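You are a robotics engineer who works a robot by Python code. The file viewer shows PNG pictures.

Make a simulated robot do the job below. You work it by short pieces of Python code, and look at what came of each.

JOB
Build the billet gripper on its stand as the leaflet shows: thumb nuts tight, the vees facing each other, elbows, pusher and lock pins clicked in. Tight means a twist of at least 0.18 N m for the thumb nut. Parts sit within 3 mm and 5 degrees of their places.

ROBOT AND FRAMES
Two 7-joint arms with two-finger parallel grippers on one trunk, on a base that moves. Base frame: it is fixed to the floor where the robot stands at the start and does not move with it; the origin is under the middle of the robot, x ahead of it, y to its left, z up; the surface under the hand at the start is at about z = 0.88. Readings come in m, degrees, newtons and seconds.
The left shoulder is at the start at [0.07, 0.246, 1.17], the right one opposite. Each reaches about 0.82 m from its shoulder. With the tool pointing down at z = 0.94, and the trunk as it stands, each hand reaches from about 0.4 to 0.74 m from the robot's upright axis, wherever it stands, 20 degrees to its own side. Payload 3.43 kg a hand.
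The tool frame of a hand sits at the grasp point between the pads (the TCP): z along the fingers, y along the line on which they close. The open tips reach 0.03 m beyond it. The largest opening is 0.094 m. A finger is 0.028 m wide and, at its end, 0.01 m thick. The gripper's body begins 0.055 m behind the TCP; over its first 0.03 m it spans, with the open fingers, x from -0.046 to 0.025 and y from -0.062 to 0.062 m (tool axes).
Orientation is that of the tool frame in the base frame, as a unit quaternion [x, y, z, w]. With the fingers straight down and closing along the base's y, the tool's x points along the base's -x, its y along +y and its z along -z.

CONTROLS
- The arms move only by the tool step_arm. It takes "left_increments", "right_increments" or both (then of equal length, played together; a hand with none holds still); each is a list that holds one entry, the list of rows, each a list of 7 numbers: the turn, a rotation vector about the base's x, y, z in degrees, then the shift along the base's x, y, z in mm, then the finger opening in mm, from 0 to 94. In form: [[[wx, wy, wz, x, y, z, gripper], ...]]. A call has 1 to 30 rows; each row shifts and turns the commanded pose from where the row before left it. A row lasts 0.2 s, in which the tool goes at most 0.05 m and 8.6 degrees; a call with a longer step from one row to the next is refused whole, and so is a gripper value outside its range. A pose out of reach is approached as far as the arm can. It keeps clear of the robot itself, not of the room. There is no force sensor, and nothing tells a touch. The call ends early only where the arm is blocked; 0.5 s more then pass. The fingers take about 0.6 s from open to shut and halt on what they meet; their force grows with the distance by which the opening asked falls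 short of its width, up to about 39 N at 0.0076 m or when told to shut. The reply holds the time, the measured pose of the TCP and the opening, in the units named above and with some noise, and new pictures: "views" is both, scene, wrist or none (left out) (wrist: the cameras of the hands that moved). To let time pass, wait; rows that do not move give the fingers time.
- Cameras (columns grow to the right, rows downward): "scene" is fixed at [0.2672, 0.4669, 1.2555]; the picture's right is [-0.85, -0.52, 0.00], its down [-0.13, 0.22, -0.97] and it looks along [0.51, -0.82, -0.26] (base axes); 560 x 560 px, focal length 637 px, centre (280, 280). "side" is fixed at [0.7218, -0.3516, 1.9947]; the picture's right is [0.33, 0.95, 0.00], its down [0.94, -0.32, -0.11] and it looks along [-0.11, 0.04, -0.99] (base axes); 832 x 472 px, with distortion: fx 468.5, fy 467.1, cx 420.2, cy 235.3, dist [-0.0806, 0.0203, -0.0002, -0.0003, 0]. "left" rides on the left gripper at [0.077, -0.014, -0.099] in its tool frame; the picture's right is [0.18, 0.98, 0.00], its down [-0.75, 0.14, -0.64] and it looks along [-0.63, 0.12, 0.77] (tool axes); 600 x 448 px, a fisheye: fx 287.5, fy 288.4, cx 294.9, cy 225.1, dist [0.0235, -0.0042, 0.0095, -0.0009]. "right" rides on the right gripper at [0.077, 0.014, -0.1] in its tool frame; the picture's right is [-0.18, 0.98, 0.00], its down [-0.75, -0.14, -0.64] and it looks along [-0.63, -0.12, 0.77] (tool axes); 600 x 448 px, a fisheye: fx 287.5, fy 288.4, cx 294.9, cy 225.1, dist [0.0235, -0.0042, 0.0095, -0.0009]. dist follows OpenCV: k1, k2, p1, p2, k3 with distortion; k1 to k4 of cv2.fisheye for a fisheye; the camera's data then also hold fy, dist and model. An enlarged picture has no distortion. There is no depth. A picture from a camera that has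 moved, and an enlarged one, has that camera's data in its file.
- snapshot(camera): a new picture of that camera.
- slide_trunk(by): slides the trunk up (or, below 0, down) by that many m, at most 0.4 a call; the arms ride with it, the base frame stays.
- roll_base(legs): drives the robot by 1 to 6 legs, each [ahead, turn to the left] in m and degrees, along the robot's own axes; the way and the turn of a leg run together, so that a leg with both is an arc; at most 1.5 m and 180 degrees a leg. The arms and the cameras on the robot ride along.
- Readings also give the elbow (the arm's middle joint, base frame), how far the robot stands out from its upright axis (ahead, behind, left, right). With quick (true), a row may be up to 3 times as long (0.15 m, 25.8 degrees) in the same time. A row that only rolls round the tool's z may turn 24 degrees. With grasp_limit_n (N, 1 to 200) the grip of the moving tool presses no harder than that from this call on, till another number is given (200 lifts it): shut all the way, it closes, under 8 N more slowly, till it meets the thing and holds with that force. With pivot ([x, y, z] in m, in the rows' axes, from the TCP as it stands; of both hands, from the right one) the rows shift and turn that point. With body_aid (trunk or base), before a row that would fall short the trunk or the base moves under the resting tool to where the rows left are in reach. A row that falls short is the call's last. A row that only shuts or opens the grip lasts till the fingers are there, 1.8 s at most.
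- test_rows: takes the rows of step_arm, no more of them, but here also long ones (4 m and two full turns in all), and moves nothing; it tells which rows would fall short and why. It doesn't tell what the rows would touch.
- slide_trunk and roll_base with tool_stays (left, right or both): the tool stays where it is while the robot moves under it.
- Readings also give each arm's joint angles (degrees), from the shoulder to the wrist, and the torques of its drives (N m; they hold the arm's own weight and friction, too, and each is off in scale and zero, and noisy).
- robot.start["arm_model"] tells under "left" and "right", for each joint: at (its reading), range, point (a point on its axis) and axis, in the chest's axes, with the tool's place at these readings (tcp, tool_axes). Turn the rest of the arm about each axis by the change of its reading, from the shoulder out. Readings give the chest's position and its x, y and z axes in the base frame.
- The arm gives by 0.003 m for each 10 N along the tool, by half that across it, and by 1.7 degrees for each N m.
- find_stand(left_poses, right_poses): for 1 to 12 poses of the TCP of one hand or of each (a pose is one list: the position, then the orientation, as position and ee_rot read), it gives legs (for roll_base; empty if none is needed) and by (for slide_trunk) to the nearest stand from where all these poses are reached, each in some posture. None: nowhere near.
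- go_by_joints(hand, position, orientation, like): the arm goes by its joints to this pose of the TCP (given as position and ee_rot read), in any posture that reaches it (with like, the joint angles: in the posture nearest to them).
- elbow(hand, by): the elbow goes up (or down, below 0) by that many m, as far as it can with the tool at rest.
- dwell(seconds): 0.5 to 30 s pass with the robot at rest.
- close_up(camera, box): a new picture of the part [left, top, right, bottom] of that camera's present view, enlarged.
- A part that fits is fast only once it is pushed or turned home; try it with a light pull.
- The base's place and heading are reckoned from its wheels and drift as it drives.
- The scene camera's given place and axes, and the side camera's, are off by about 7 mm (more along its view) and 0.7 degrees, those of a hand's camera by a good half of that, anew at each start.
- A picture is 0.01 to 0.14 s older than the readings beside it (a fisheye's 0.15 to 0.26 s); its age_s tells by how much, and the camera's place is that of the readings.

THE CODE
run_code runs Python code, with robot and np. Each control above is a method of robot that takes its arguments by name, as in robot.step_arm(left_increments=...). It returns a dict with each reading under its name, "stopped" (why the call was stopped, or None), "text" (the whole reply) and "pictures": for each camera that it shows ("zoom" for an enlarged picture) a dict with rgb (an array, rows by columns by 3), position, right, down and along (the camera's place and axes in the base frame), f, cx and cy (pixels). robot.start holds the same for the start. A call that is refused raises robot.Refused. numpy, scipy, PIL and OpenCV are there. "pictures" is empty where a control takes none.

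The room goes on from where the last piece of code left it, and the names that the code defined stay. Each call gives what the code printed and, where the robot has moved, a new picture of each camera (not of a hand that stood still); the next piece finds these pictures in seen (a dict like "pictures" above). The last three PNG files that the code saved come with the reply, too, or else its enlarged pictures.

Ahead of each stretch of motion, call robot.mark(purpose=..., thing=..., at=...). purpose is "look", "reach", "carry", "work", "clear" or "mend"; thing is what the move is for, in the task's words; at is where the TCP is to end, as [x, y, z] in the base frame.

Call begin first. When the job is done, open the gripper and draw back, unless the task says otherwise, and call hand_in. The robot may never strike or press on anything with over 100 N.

Request:
begin()

```text
The code runs in /workdir/runs/start0.
clock: 0.0
left_position: [0.3577, -0.0367, 1.1694]
left_ee_rot: [-0.001, 1.0, -0.001, 0.0]
left_finger_gap: 0.0943
left_joint angles: [128.5, 15.2, 85.0, 100.9, 93.1, 107.7, -130.7]
left_joint torques: [11.2, 3.26, 7.78, -5.26, -0.08, 0.03, -0.1]
left_elbow: [0.2975, 0.2909, 1.3454]
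right_position: [0.3573, -0.4666, 1.2539]
right_ee_rot: [0.0, 1.0, 0.0, -0.002]
right_finger_gap: 0.0942
right_joint angles: [169.6, -11.6, -50.1, 98.4, 163.9, 101.4, 97.6]
right_joint torques: [11.92, -2.83, -1.62, -7.14, 0.03, -0.03, 0.03]
right_elbow: [0.1392, -0.2093, 1.4507]
trunk travel left (down, up): [-0.75, 0.09]
robot x, y, heading: [-0.0014, -0.001, 0.2]
stands out: [0.417, 0.272, 0.348, 0.528]
chest position: [-0.0002, -0.0, 1.1691]
chest axes: [[1.0, 0.0, -0.0001], [0.0, 1.0, 0.0001], [0.0001, -0.0001, 1.0]]
at 0 s; pictures: scene, right, left, side
```

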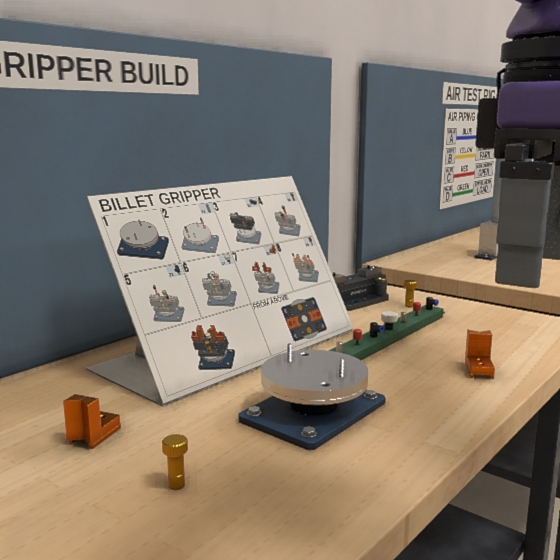

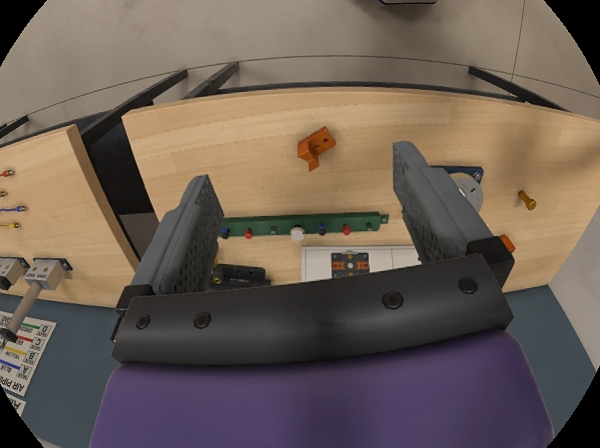

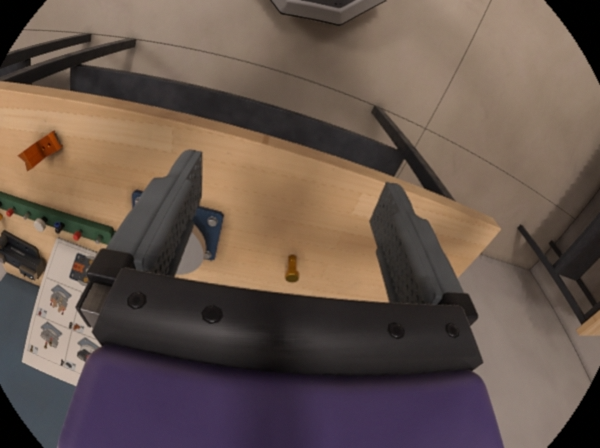

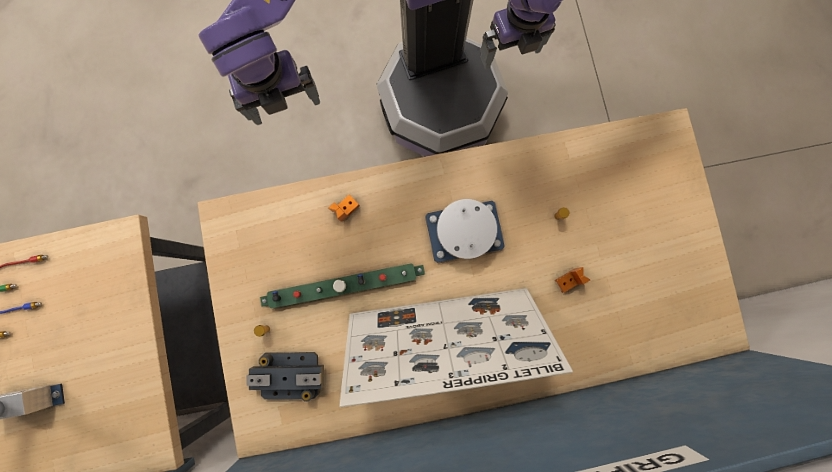

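```python
from PIL import Image
import os
print(os.getcwd())
def save(p,name):
    Image.fromarray(p['rgb']).save(name)
def zoom(cam,box,name):
    r=robot.close_up(camera=cam,box=box)
    p=r['pictures']['zoom']
    save(p,name)
    return p
z1=zoom('scene',[85,170,225,310],'z1.png')
z2=zoom('scene',[190,170,330,310],'z2.png')
z3=zoom('scene',[170,270,350,400],'z3.png')
print(z1['rgb'].shape, {k:v for k,v in z1.items() if k!='rgb'})
print(robot.start.keys())
print(robot.start['arm_model'])
```

```text
/workdir/runs/start0
(560, 560, 3) {'position': array([0.2672, 0.4669, 1.2555]), 'right': array([-0.8515, -0.5243,  0.    ]), 'down': array([-0.1348,  0.2189, -0.9664]), 'along': array([ 0.5067, -0.8229, -0.2571]), 'f': 2547.7, 'cx': 780.0, 'cy': 440.0, 'age_s': 0.065}
dict_keys(['stopped', 'text', 'clock', 'left_position', 'left_ee_rot', 'left_finger_gap', 'left_joint angles', 'left_joint torques', 'left_elbow', 'right_position', 'right_ee_rot', 'right_finger_gap', 'right_joint angles', 'right_joint torques', 'right_elbow', 'trunk travel left (down, up)', 'robot x, y, heading', 'stands out', 'chest position', 'chest axes', 'pictures', 'arm_model'])
{'left': {'at': [128.54, 15.22, 84.99, 100.93, 93.07, 107.68, -130.69], 'range': [[-66.0, 170.0], [-23.0, 147.0], [-147.0, 147.0], [2.0, 144.0], [-164.0, 164.0], [-164.0, 164.0], [-172.0, 172.0]], 'point': [[0.0699, 0.1772, 0.0001], [0.0699, 0.2464, 0.0001], [0.1354, 0.2692, 0.0523], [0.2961, 0.2939, 0.1769], [0.3314, 0.1898, 0.1927], [0.3567, -0.0361, 0.188], [0.3567, -0.0362, 0.133]], 'axis': [[0.0, -1.0, 0.0001], [-0.6231, 0.0001, 0.7822], [-0.7547, -0.2626, -0.6012], [0.6028, 0.0841, -0.7935], [-0.1112, 0.9936, 0.0209], [0.6555, 0.5663, 0.4996], [-0.0005, 0.0015, 1.0]], 'slides': [False, False, False, False, False, False,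 False], 'tcp': [0.3568, -0.0364, -0.002], 'tool_axes': [[-1.0, -0.0014, -0.0005], [-0.0014, 1.0, -0.0015], [0.0005, -0.0015, -1.0]]}, 'right': {'at': [169.6, -11.58, -50.07, 98.36, 163.86, 101.39, 97.62], 'range': [[-66.0, 170.0], [-23.0, 147.0], [-147.0, 147.0], [2.0, 144.0], [-164.0, 164.0], [-164.0, 164.0], [-172.0, 172.0]], 'point': [[0.0699, -0.1769, 0.0001], [0.0699, -0.2462, 0.0001], [0.0852, -0.2287, 0.0838], [0.1406, -0.2103, 0.2801], [0.2157, -0.2903, 0.2974], [0.3581, -0.466, 0.2735], [0.3579, -0.466, 0.2185]], 'axis': [[0.0, -1.0, 0.0001], [0.9836, 0.0, -0.1804], [0.1767, 0.2008, 0.9636], [0.731, 0.6287, -0.2651], [0.6264, -0.7724, -0.1047], [0.8562, 0.1151, -0.5036], [-0.004, 0.0001, -1.0]], 'slides': [False, False, False, False, False, False, False], 'tcp': [0.3574, -0.466, 0.0835], 'tool_axes': [[-1.0, -0.0002, 0.004], [-0.0002, 1.0, 0.0001], [-0.004, 0.0001, -1.0]]}}
at 0 s; pictures: z1.png, z2.png, z3.png
```

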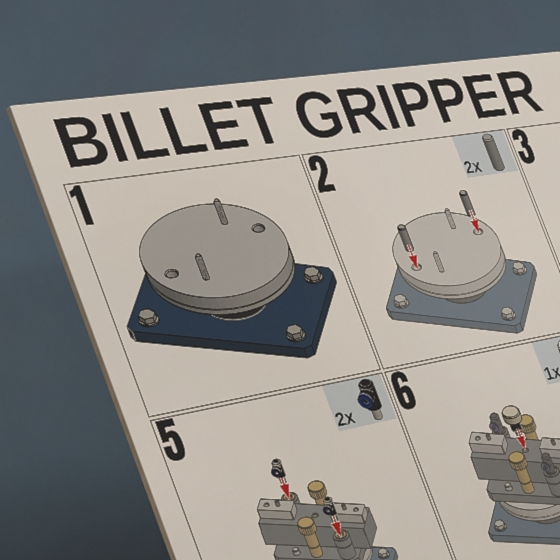

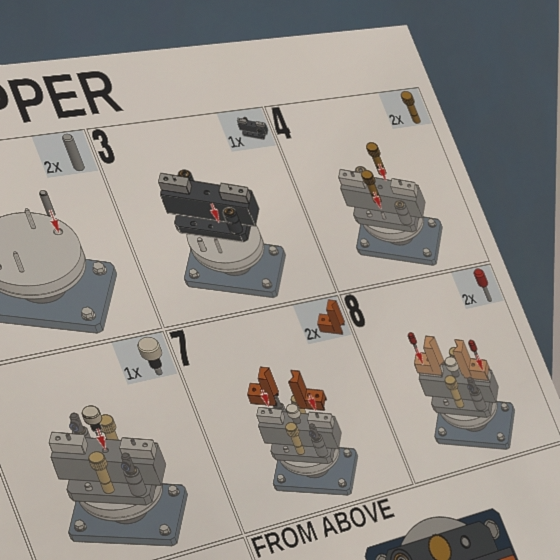

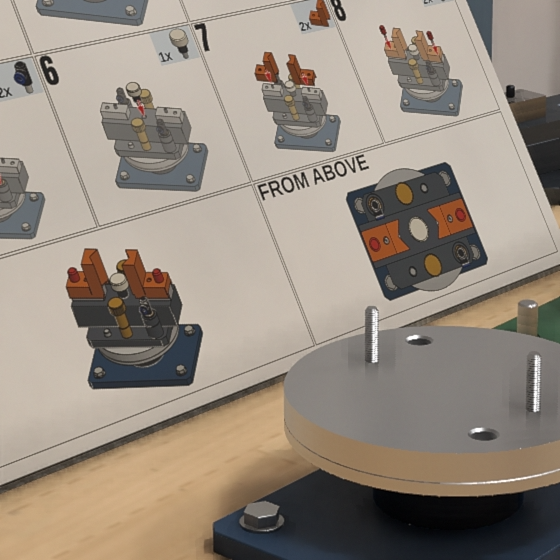

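```python
def zoom_grid(cam,boxes,name,cols=2):
    ims=[robot.close_up(camera=cam,box=b)['pictures']['zoom']['rgb'] for b in boxes]
    h=max(i.shape[0] for i in ims); w=max(i.shape[1] for i in ims)
    rows=(len(ims)+cols-1)//cols
    G=np.zeros((h*rows,w*cols,3),np.uint8)
    for k,i in enumerate(ims):
        G[(k//cols)*h:(k//cols)*h+i.shape[0],(k%cols)*w:(k%cols)*w+i.shape[1]]=i
    Image.fromarray(G).save(name)
zoom_grid('scene',[[160,195,230,265],[210,190,280,260],[250,185,320,255],[125,258,205,338]],'g1.png')
zoom_grid('scene',[[180,248,255,323],[230,240,300,310],[270,228,340,298],[175,312,250,387]],'g2.png')
zoom_grid('scene',[[270,285,340,355],[330,255,410,335],[370,270,450,350],[315,300,385,370]],'g3.png')
```

```text
at 0 s; pictures: g1.png, g2.png, g3.png
```

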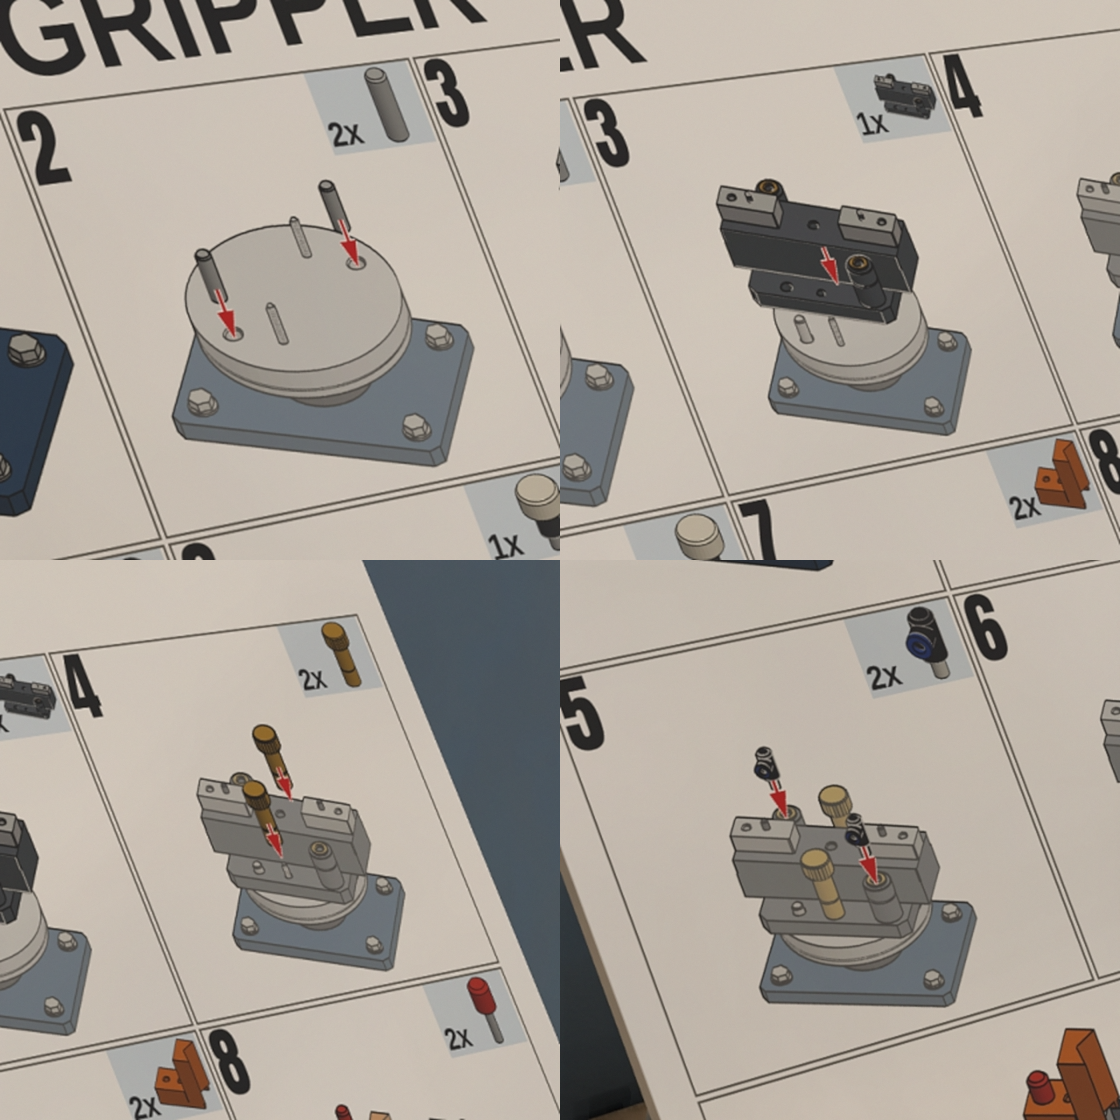

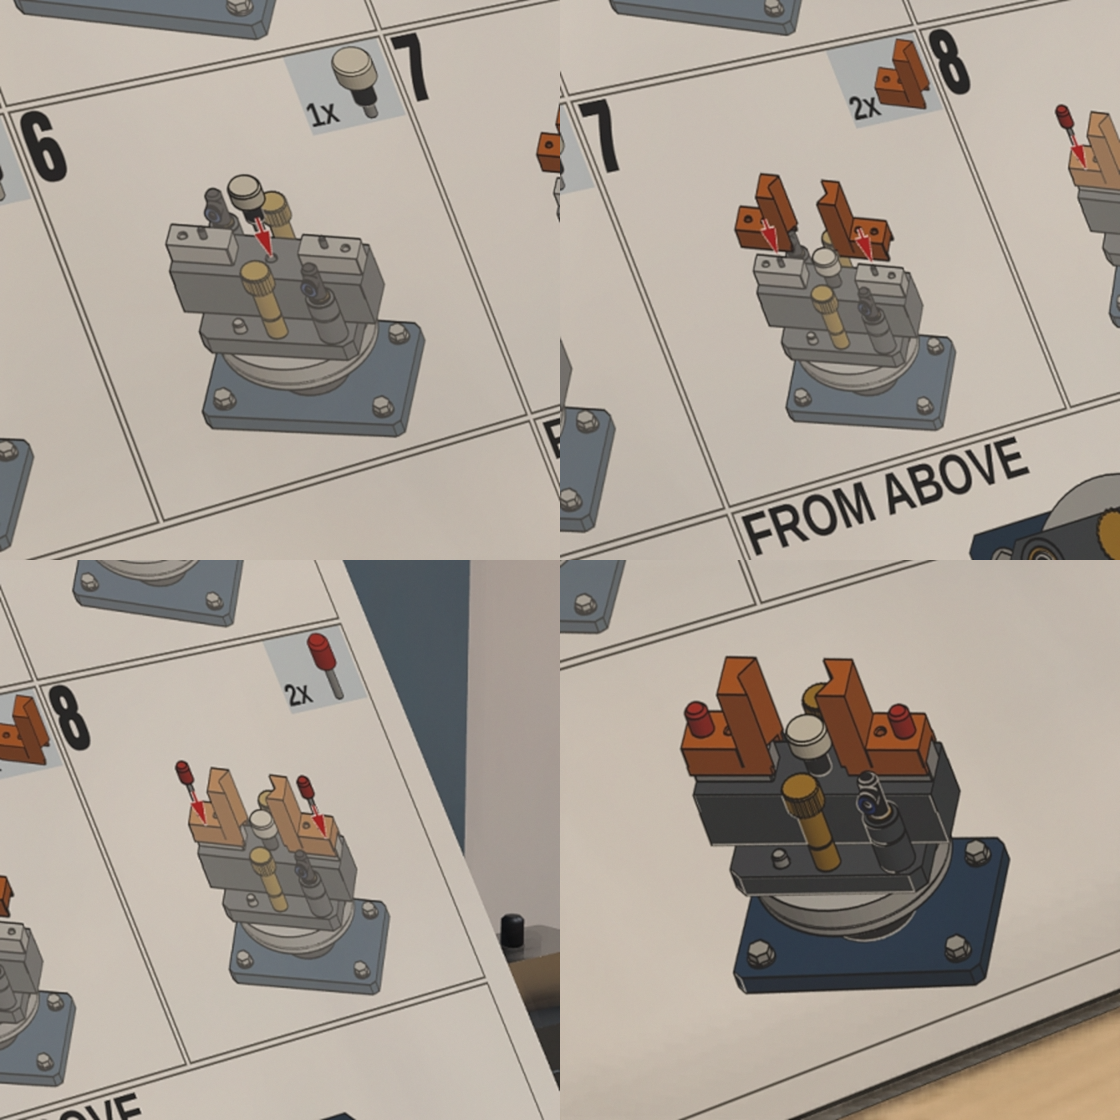

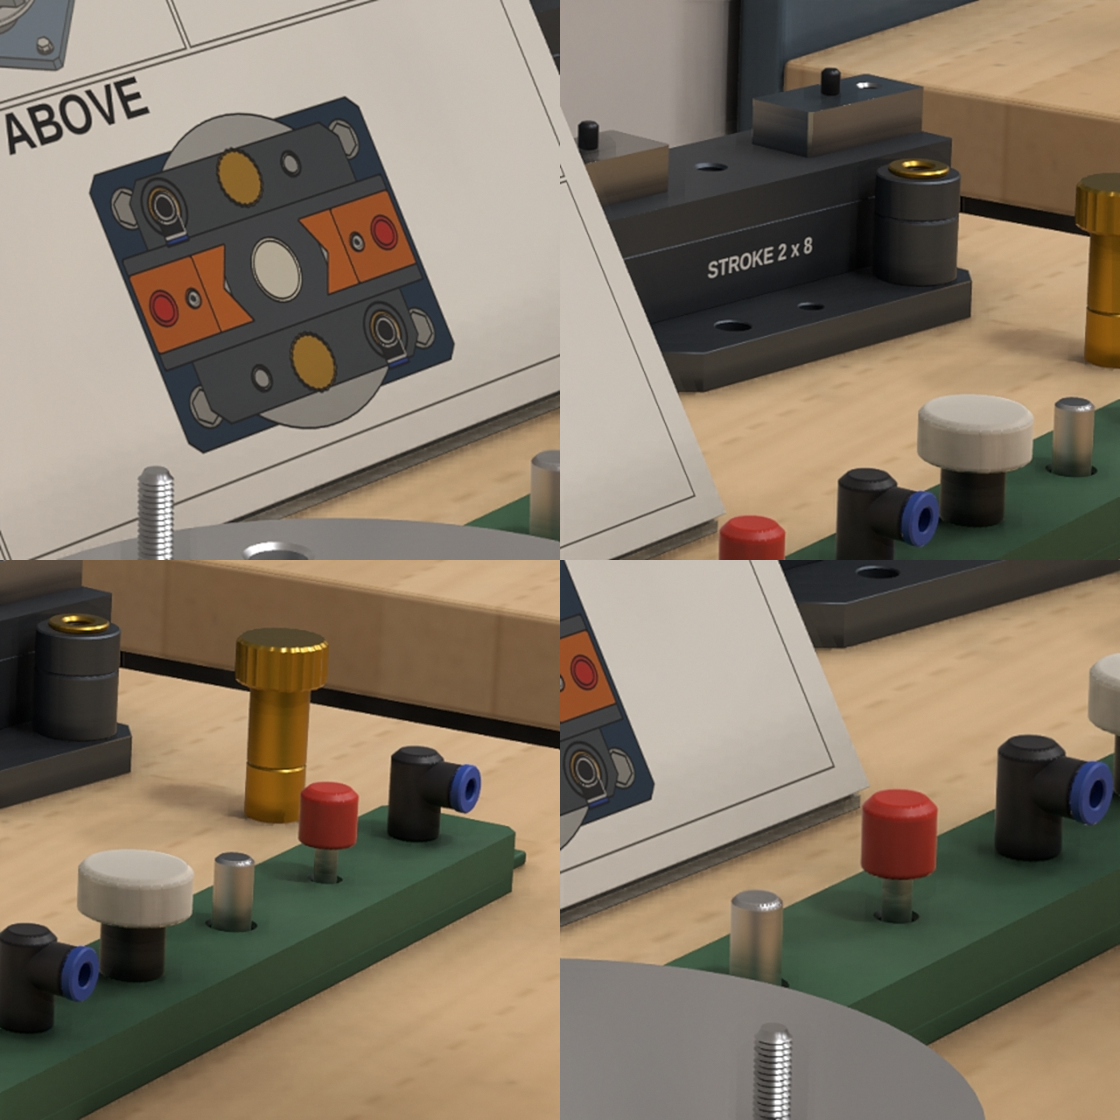

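```python
zoom_grid('side',[[415,190,515,270],[240,335,340,415],[250,260,350,340],[335,245,435,325]],'g1.png')
zoom_grid('side',[[310,180,380,236],[535,255,605,311],[530,185,600,241],[365,295,435,351]],'g2.png')
zoom_grid('scene',[[50,380,130,460],[135,420,215,500],[440,315,520,395],[235,320,395,480]],'g3.png')
```

```text
at 0 s; pictures: g1.png, g2.png, g3.png
```

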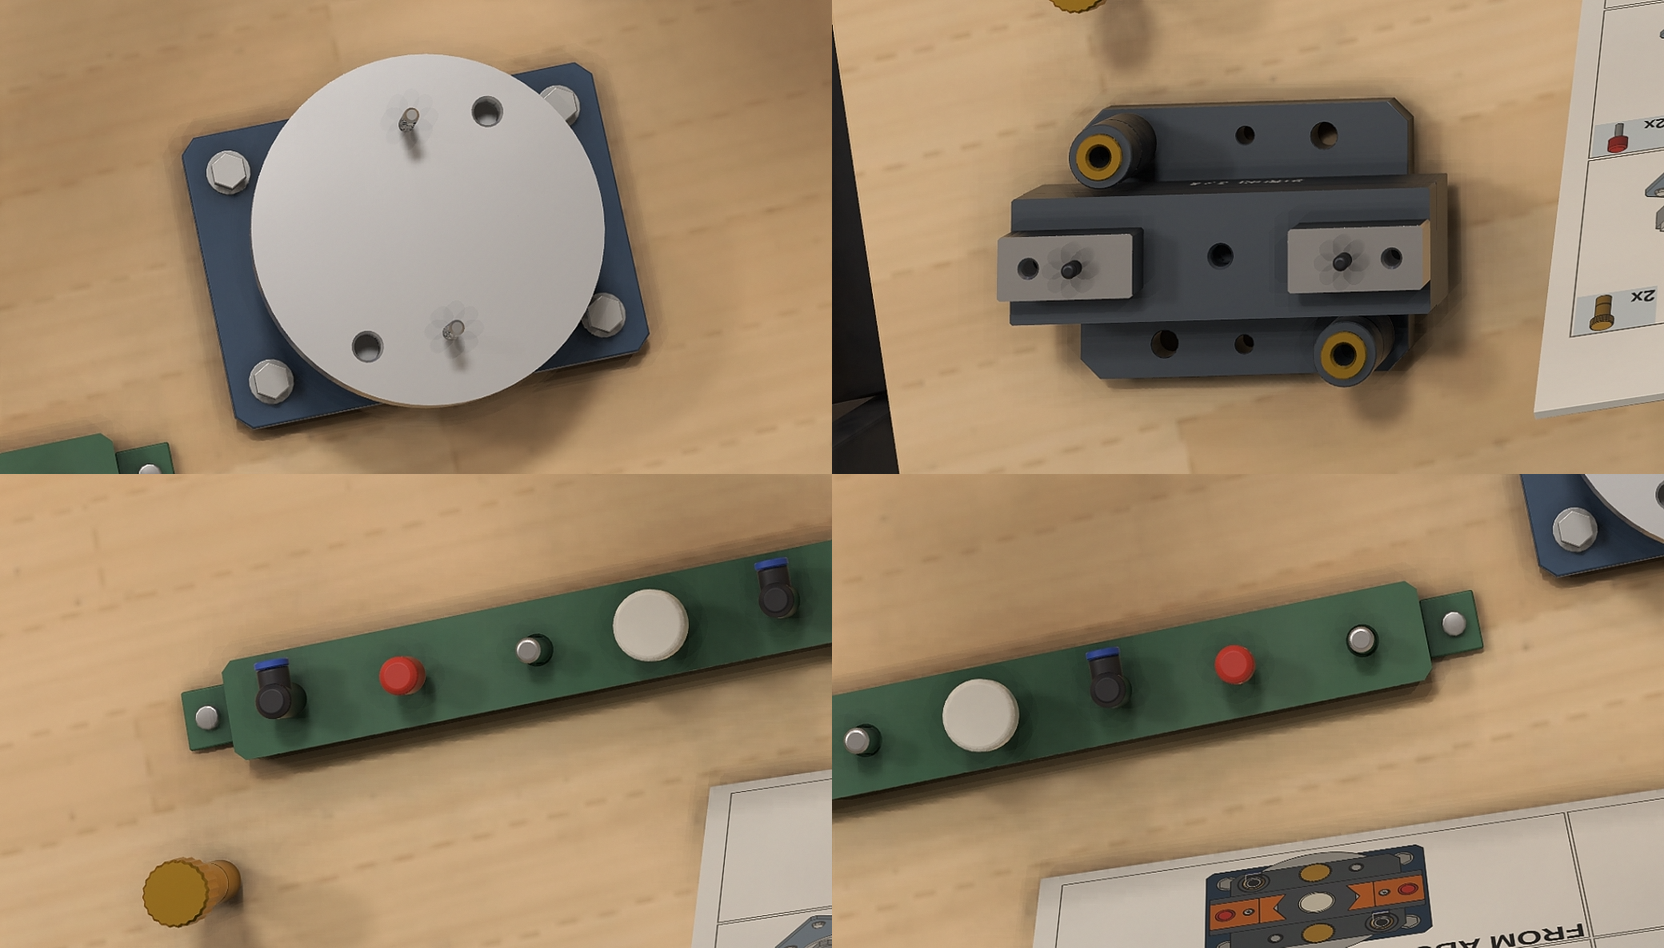

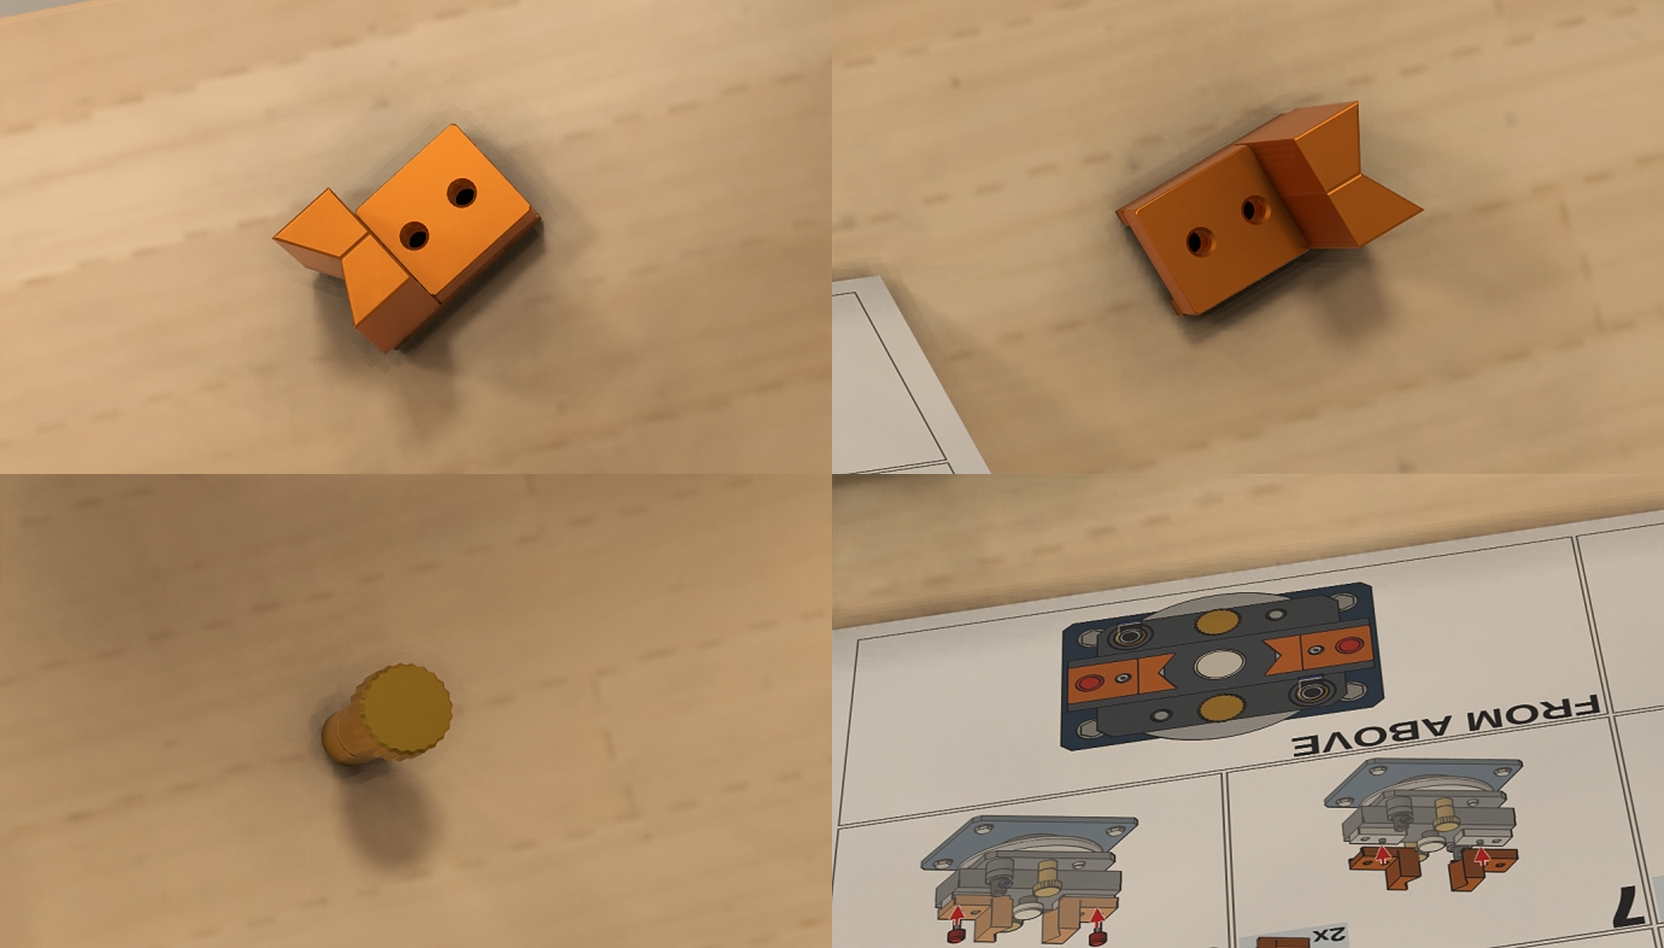

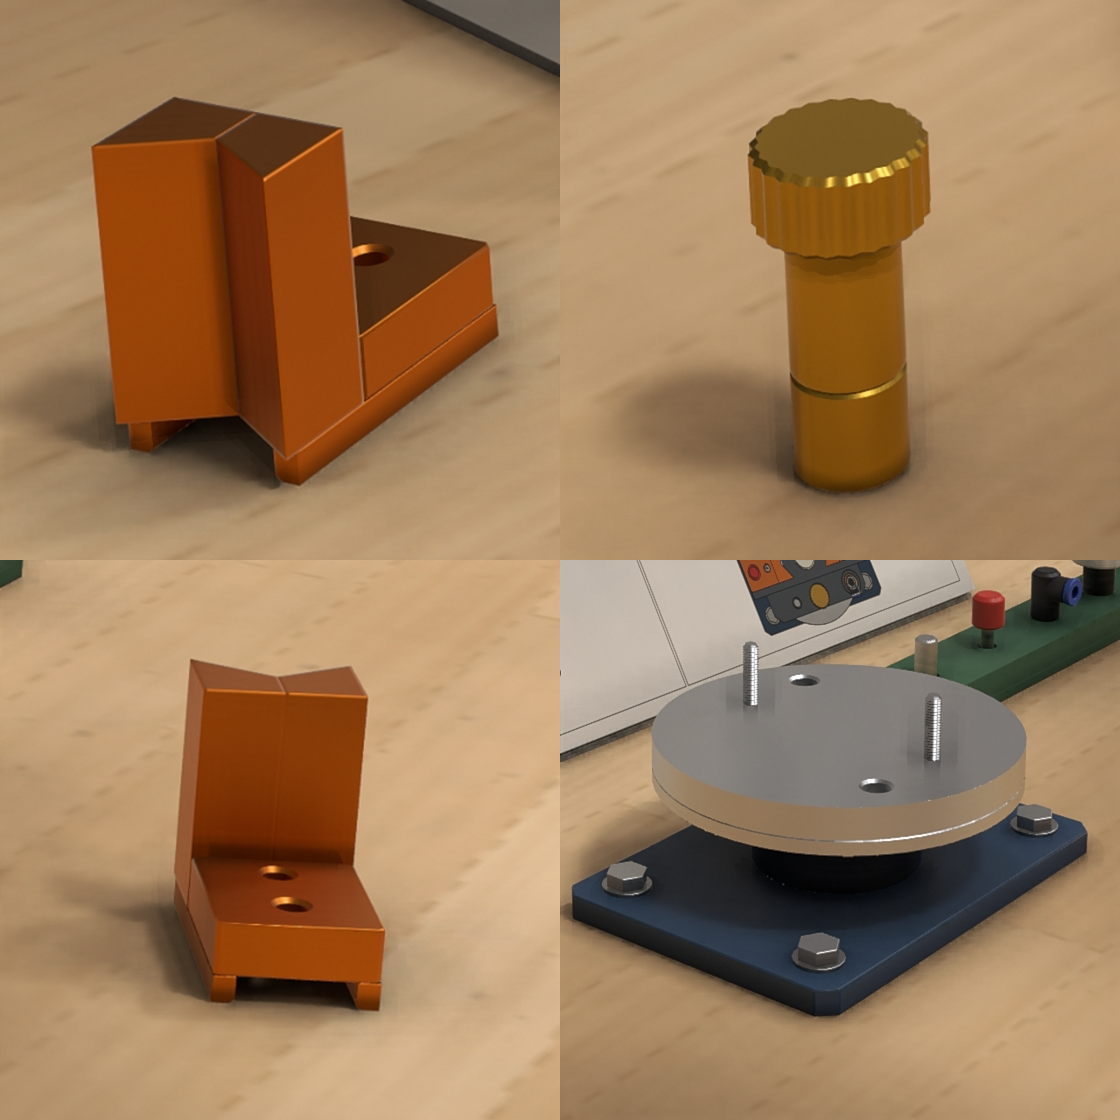

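```python
import cv2, pickle, time
from scipy.spatial.transform import Rotation as Rot
from scipy.optimize import least_squares
np.set_printoptions(precision=4,suppress=True,linewidth=150)
for c,p in robot.start['pictures'].items():
    print(c,{k:v for k,v in p.items() if k!='rgb'})
print(robot.start['left_position'],robot.start['left_ee_rot'])
r=robot.close_up(camera='left',box=[240,200,340,300]); print({k:v for k,v in r['pictures']['zoom'].items() if k!='rgb'}); print(r.keys()); print(r['text'])
r=robot.close_up(camera='side',box=[240,335,340,415]); print({k:v for k,v in r['pictures']['zoom'].items() if k!='rgb'})
zoom_grid('scene',[[420,0,560,140],[440,160,560,280],[460,220,560,320],[380,380,560,560]],'g1.png')
zoom_grid('side',[[190,0,340,130],[460,0,580,80],[360,20,520,170],[130,180,260,320]],'g2.png')
zoom_grid('left',[[0,0,300,224],[280,0,580,224],[120,130,240,230],[340,160,460,260]],'g3.png')
```

```text
scene {'position': array([0.2672, 0.4669, 1.2555]), 'right': array([-0.8515, -0.5243,  0.    ]), 'down': array([-0.1348,  0.2189, -0.9664]), 'along': array([ 0.5067, -0.8229, -0.2571]), 'f': 636.9, 'cx': 280.0, 'cy': 280.0, 'age_s': 0.065}
right {'position': array([ 0.2814, -0.4516,  1.352 ]), 'right': array([ 0.181 ,  0.9834, -0.0006]), 'down': array([ 0.7571, -0.1389,  0.6383]), 'along': array([ 0.6277, -0.116 , -0.7697]), 'f': 287.5, 'cx': 294.9, 'cy': 225.1, 'fy': 288.4, 'dist': array([ 0.0235, -0.0042,  0.0095, -0.0009]), 'model': 'fisheye', 'age_s': 0.239}
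left {'position': array([ 0.2811, -0.0516,  1.2683]), 'right': array([-0.1856,  0.9826, -0.0014]), 'down': array([0.7533, 0.1432, 0.6419]), 'along': array([ 0.631 ,  0.1181, -0.7668]), 'f': 287.5, 'cx': 294.9, 'cy': 225.1, 'fy': 288.4, 'dist': array([ 0.0235, -0.0042,  0.0095, -0.0009]), 'model': 'fisheye', 'age_s': 0.174}
side {'position': array([ 0.7218, -0.3516,  1.9947]), 'right': array([0.3257, 0.9455, 0.    ]), 'down': array([ 0.9394, -0.3236, -0.1133]), 'along': array([-0.1071,  0.0369, -0.9936]), 'f': 468.5, 'cx': 420.2, 'cy': 235.3, 'fy': 467.1, 'dist': array([-0.0806,  0.0203, -0.0002, -0.0003,  0.    ]), 'model': 'radial', 'age_s': 0.117}
[0.3577, -0.0367, 1.1694] [-0.001, 1.0, -0.001, 0.0]
{'position': array([ 0.2811, -0.0516,  1.2683]), 'right': array([-0.1856,  0.9826, -0.0014]), 'down': array([0.7533, 0.1432, 0.6419]), 'along': array([ 0.631 ,  0.1181, -0.7668]), 'f': 1672.4, 'cx': 330.1, 'cy': 148.9, 'age_s': 0.174}
dict_keys(['stopped', 'text', '5.82 times; it has an f, cx and cy of its own', 'pictures'])
5.82 times; it has an f, cx and cy of its own
{'position': array([ 0.7218, -0.3516,  1.9947]), 'right': array([0.3257, 0.9455, 0.    ]), 'down': array([ 0.9394, -0.3236, -0.1133]), 'along': array([-0.1071,  0.0369, -0.9936]), 'f': 2644.8, 'cx': 1164.0, 'cy': -568.3, 'age_s': 0.117}
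at 0 s; pictures: g1.png, g2.png, g3.png
```

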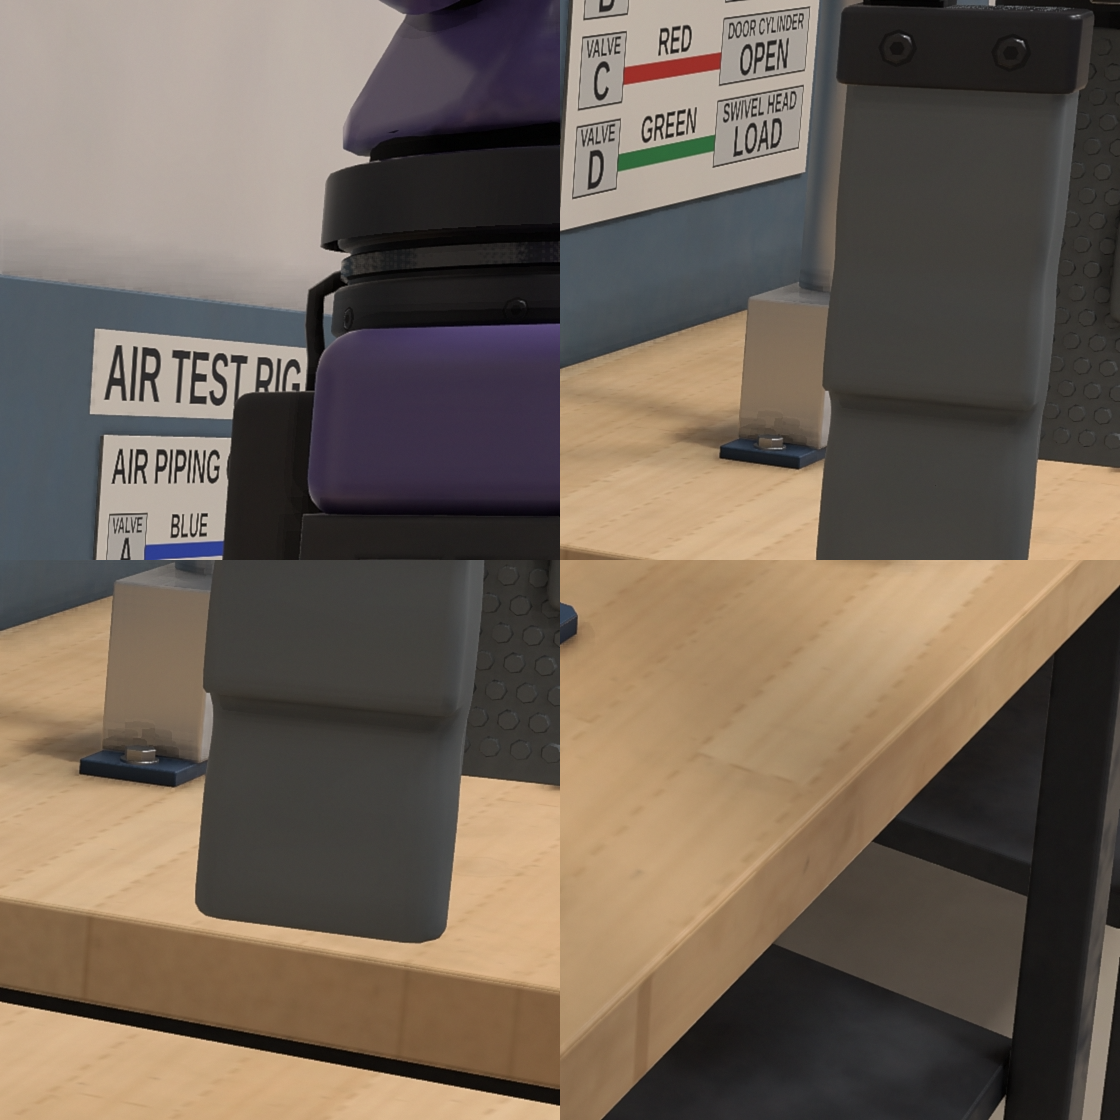

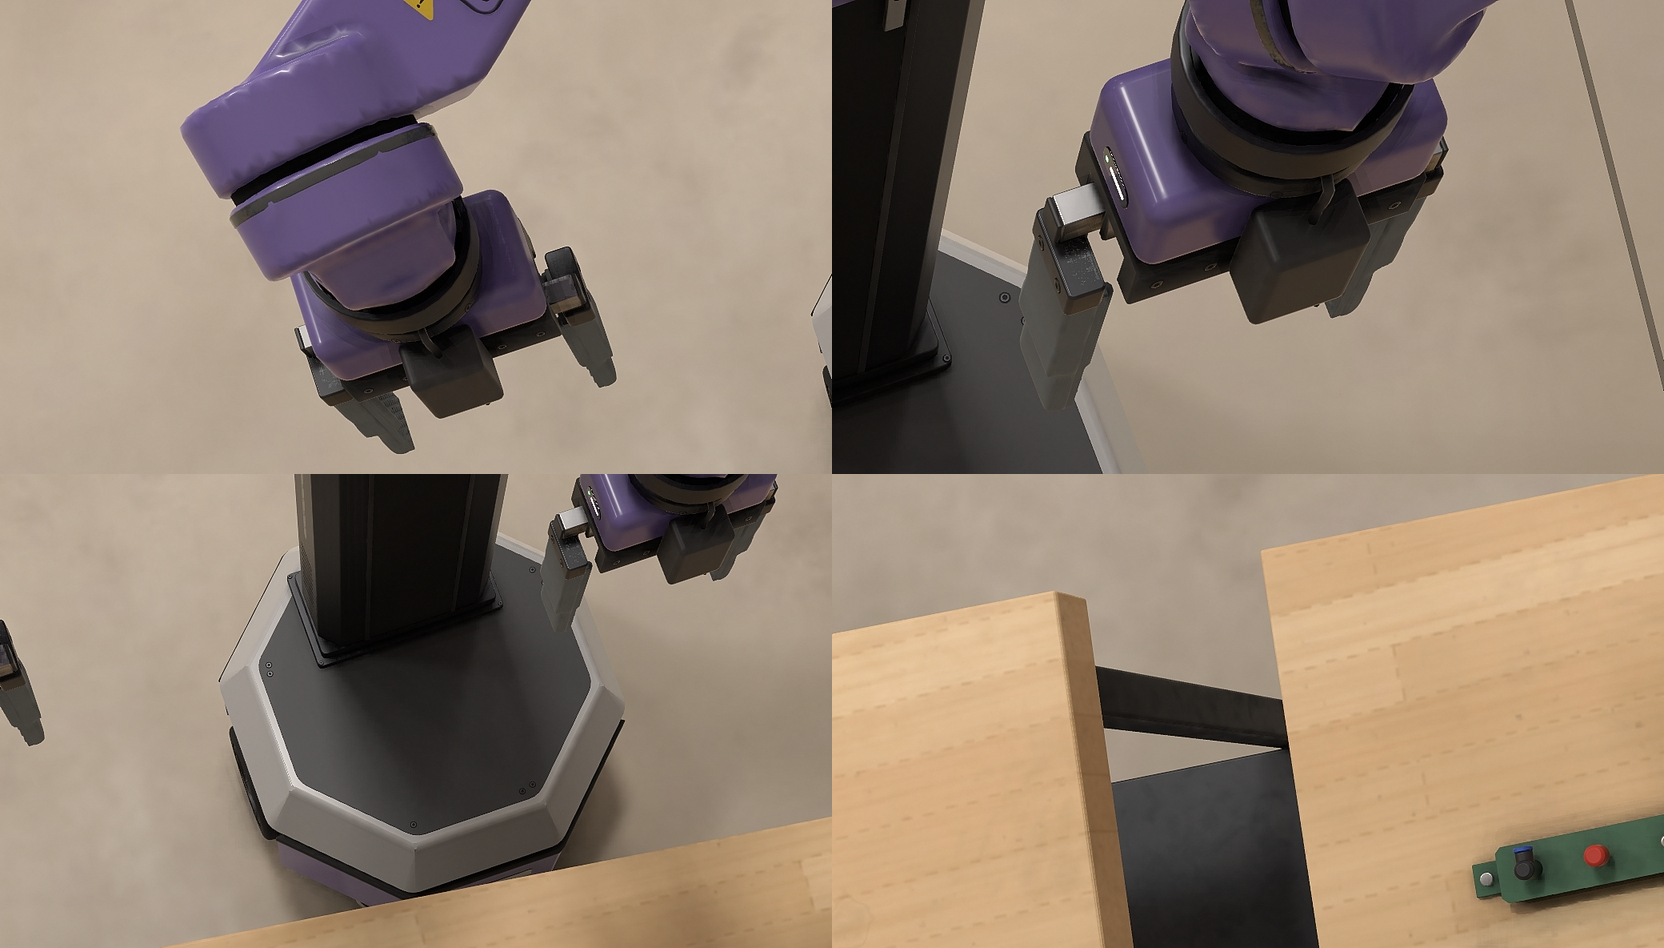

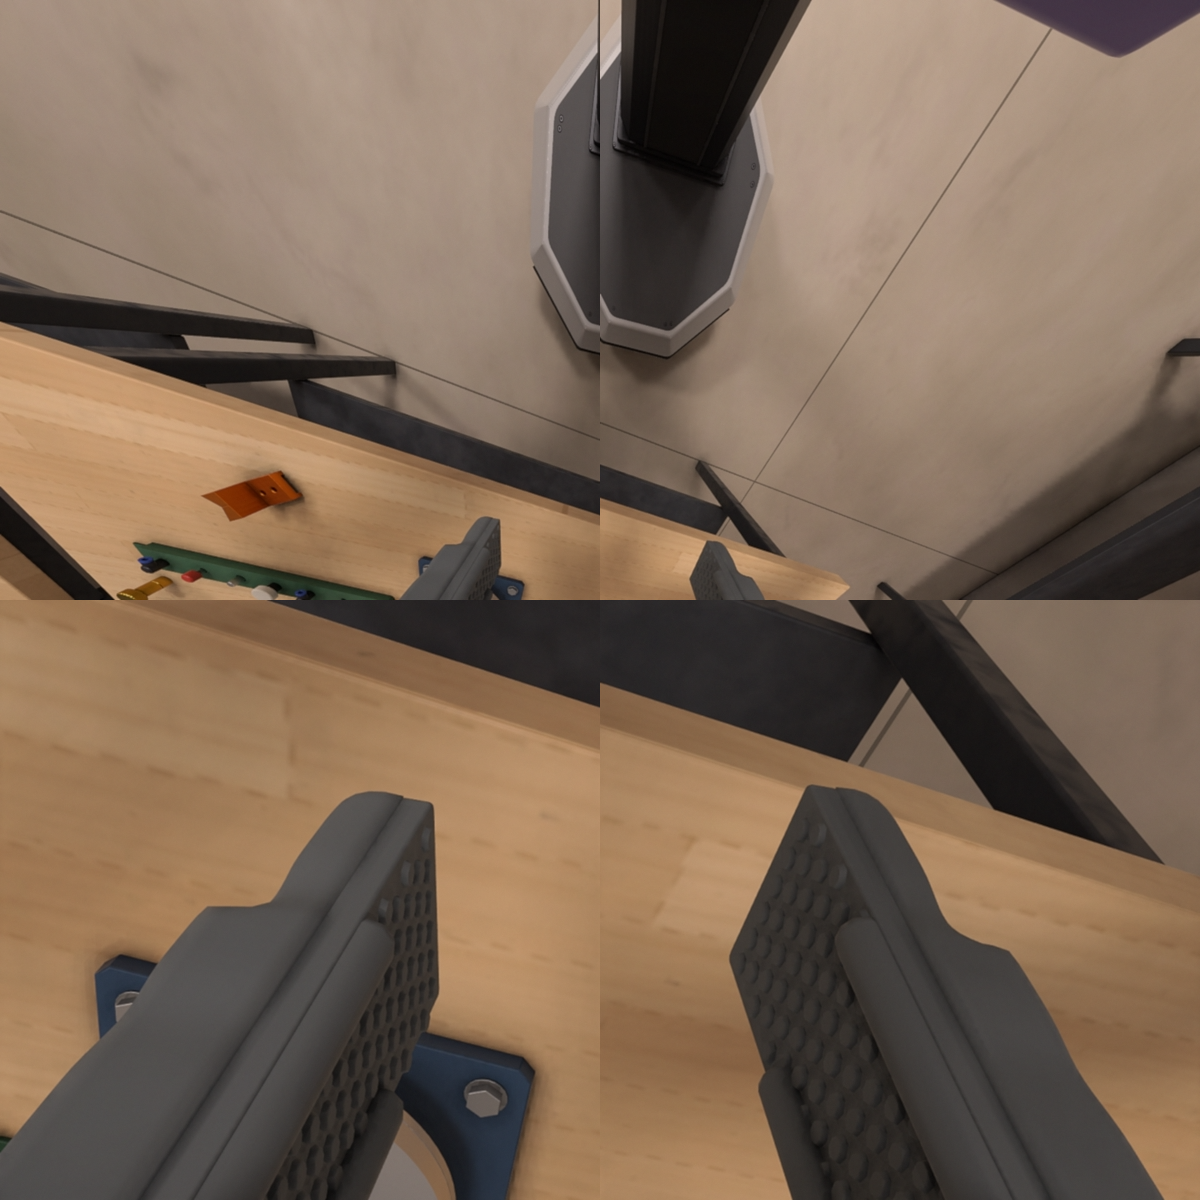

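```python
def camR(p): return np.array([p['right'],p['down'],p['along']]).T   # cam->base
def norm_xy(p,u,v):
    if 'dist' in p:
        K=np.array([[p['f'],0,p['cx']],[0,p['fy'],p['cy']],[0,0,1.]])
        pts=np.array([[[u,v]]],float)
        if p['model']=='fisheye': q=cv2.fisheye.undistortPoints(pts,K,np.array(p['dist']))
        else: q=cv2.undistortPoints(pts,K,np.array(p['dist']))
        return q[0,0]
    return np.array([(u-p['cx'])/p['f'],(v-p['cy'])/p['f']])
def ray(p,u,v):
    x,y=norm_xy(p,u,v); d=camR(p)@np.array([x,y,1.]); return np.array(p['position']),d/np.linalg.norm(d)
def tri(rays):
    A=np.zeros((3,3));b=np.zeros(3)
    for o,d in rays:
        M=np.eye(3)-np.outer(d,d);A+=M;b+=M@o
    X=np.linalg.solve(A,b)
    return X,[float(np.linalg.norm(np.cross(X-o,d))) for o,d in rays]
def onz(r,z):
    o,d=r; return o+d*(z-o[2])/d[2]
P0=robot.start['pictures']
sc,sd,lf,rt=P0['scene'],P0['side'],P0['left'],P0['right']
for n,a,b in [('nutA top',(175,440),(562.5,213)),('stud near',(342,358),(464,210)),('stud far',(289.5,344),(472,245.5)),('pusher',(389.5,313),(339,286)),('nutB',(410,281.5),(260.5,331)),('dowel1',(340,342),(404,273))]:
    print(n,tri([ray(sc,*a),ray(sd,*b)]))
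for n,b in [('tl',(199,203)),('tr',(687,109)),('br',(749,350)),('bl',(240,457)),('jawB',(347,206)),('jawA',(568,282)),('body',(287,377)),('leafl',(349,313)),('leafr',(526,289))]:
    print(n,onz(ray(sd,*b),0.88))
# shelf
print('shelf corner',tri([ray(lf,70,68),ray(rt,215,78)]))
print('leg foot R',onz(ray(lf,135,44),0),onz(ray(rt,238,63),0),'leg foot L',onz(ray(lf,376,108),0),onz(ray(rt,470,68),0))
for z in (0.15,0.2,0.25,0.3): print(z,onz(ray(lf,71,68),z),onz(ray(lf,400,150),z),onz(ray(sc,525,534),z))
print('base front',[onz(ray(sd,441,152),z) for z in (0.2,0.3)])
```

```text
nutA top (array([0.6669, 0.0191, 0.9277]), [0.00241304150096547, 0.0024130415009653017])
stud near (array([ 0.5883, -0.2016,  0.9593]), [0.0002799022476990288, 0.0002799022476990733])
stud far (array([ 0.6697, -0.2115,  0.9585]), [0.0004691985476410017, 0.00046919854764077847])
pusher (array([ 0.6561, -0.5259,  0.9173]), [9.44257818190667e-05, 9.442578181882586e-05])
nutB (array([ 0.6953, -0.7279,  0.9219]), [0.0005662111682468013, 0.0005662111682467628])
dowel1 (array([ 0.676 , -0.3753,  0.908 ]), [0.00026624809798363717, 0.00026624809798349785])
tl [ 0.3489 -0.7979  0.88  ]
tr [0.5159 0.4395 0.88  ]
br [1.1277 0.3532 0.88  ]
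bl [ 0.9588 -0.8782  0.88  ]
jawB [ 0.4764 -0.4542  0.88  ]
jawA [ 0.8232 -0.013   0.88  ]
body [ 0.8172 -0.7148  0.88  ]
leafl [ 0.7219 -0.5293  0.88  ]
leafr [ 0.8053 -0.1144  0.88  ]
shelf corner (array([ 0.4102, -0.7031,  0.5093]), [0.02547226829574788, 0.025472268295748005])
leg foot R [ 0.4328 -0.7451  0.    ] [ 0.4059 -0.7365  0.    ] leg foot L [0.5747 0.3778 0.    ] [0.5531 0.3755 0.    ]
0.15 [ 0.5092 -1.0026  0.15  ] [0.694  0.4943 0.15  ] [ 0.4829 -1.1458  0.15  ]
0.2 [ 0.499  -0.9601  0.2   ] [0.6755 0.4699 0.2   ] [ 0.4732 -1.0729  0.2   ]
0.25 [ 0.4888 -0.9176  0.25  ] [0.6571 0.4455 0.25  ] [ 0.4634 -0.9999  0.25  ]
0.3 [ 0.4786 -0.8751  0.3   ] [0.6386 0.4211 0.3   ] [ 0.4537 -0.927   0.3   ]
base front [array([ 0.2414, -0.0992,  0.2   ]), array([ 0.2681, -0.1133,  0.3   ])]
at 0 s; pictures: none, as the robot has not moved
```

```python
Z={}
def zget(name,cam,c,half=None):
    # 6x zoom centred on pixel c of the camera's full picture
    if cam=='scene': w,h=93,93
    elif cam=='side': w,h=138,78
    else: w,h=100,100
    if half: w,h=2*half,2*half
    W,H={'scene':(560,560),'side':(832,472)}.get(cam,(600,448))
    l=int(round(min(max(c[0]-w/2,0),W-w))); t=int(round(min(max(c[1]-h/2,0),H-h)))
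    p=robot.close_up(camera=cam,box=[l,t,l+w,t+h])['pictures']['zoom']; p['cam']=cam
    Z[name]=p; return p
for n,c in dict(sd_stand=(466,231),sd_body=(288,376),sd_rackR=(305,300),sd_rackL=(375,280),sd_jawB=(345,208),sd_jawA=(572,280),sd_nutA=(561,214),sd_nutB=(262,331)).items():
    p=zget(n,'side',c); print(n,p['rgb'].shape,p['f'])
for n,c in dict(sc_standT=(316,368),sc_standL=(280,410),sc_standR=(350,410),sc_body=(365,288),sc_rackR=(412,305),sc_rackL=(365,325),sc_jawB=(480,353),sc_jawA=(92,420),sc_nutA=(175,461),sc_finger=(513,250)).items():
    p=zget(n,'scene',c); print(n,p['rgb'].shape,p['f'])
R0=Rot.from_quat([0,1,0,0])
def Rpsi(psi): return Rot.from_euler('z',psi,degrees=True)*R0
def pose(p,psi): return list(map(float,p))+list(map(float,Rpsi(psi).as_quat()))
rp=[pose([0.812,-0.70,0.935],72),pose([0.812,-0.70,1.05],72),pose([0.63,-0.207,0.99],83),pose([0.67,-0.21,1.02],0),pose([0.63,-0.16,1.03],83),pose([0.48,-0.45,0.93],0),pose([0.64,-0.68,0.93],0)]
lp=[pose([0.667,0.02,0.94],0),pose([0.823,-0.013,0.93],-80),pose([0.63,-0.18,1.03],-97),pose([0.588,-0.2,1.02],0)]
print(robot.find_stand(left_poses=lp,right_poses=rp)['text'])
```

```text
sd_stand (474, 832, 3) 2809.8
sd_body (474, 832, 3) 2692.1
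sd_rackR (474, 832, 3) 2766.6
sd_rackL (474, 832, 3) 2806.3
sd_jawB (474, 832, 3) 2797.6
sd_jawA (474, 832, 3) 2737.9
sd_nutA (474, 832, 3) 2753.0
sd_nutB (474, 832, 3) 2719.7
sc_standT (560, 560, 3) 3835.2
sc_standL (560, 560, 3) 3835.2
sc_standR (560, 560, 3) 3835.2
sc_body (560, 560, 3) 3835.2
sc_rackR (560, 560, 3) 3835.2
sc_rackL (560, 560, 3) 3835.2
sc_jawB (560, 560, 3) 3835.2
sc_jawA (560, 560, 3) 3835.2
sc_nutA (560, 560, 3) 3835.2
sc_finger (560, 560, 3) 3835.2
legs: None
by: None
at 0 s; pictures: scene, side, 058_zoom.png, 059_zoom.png, 060_zoom.png
```

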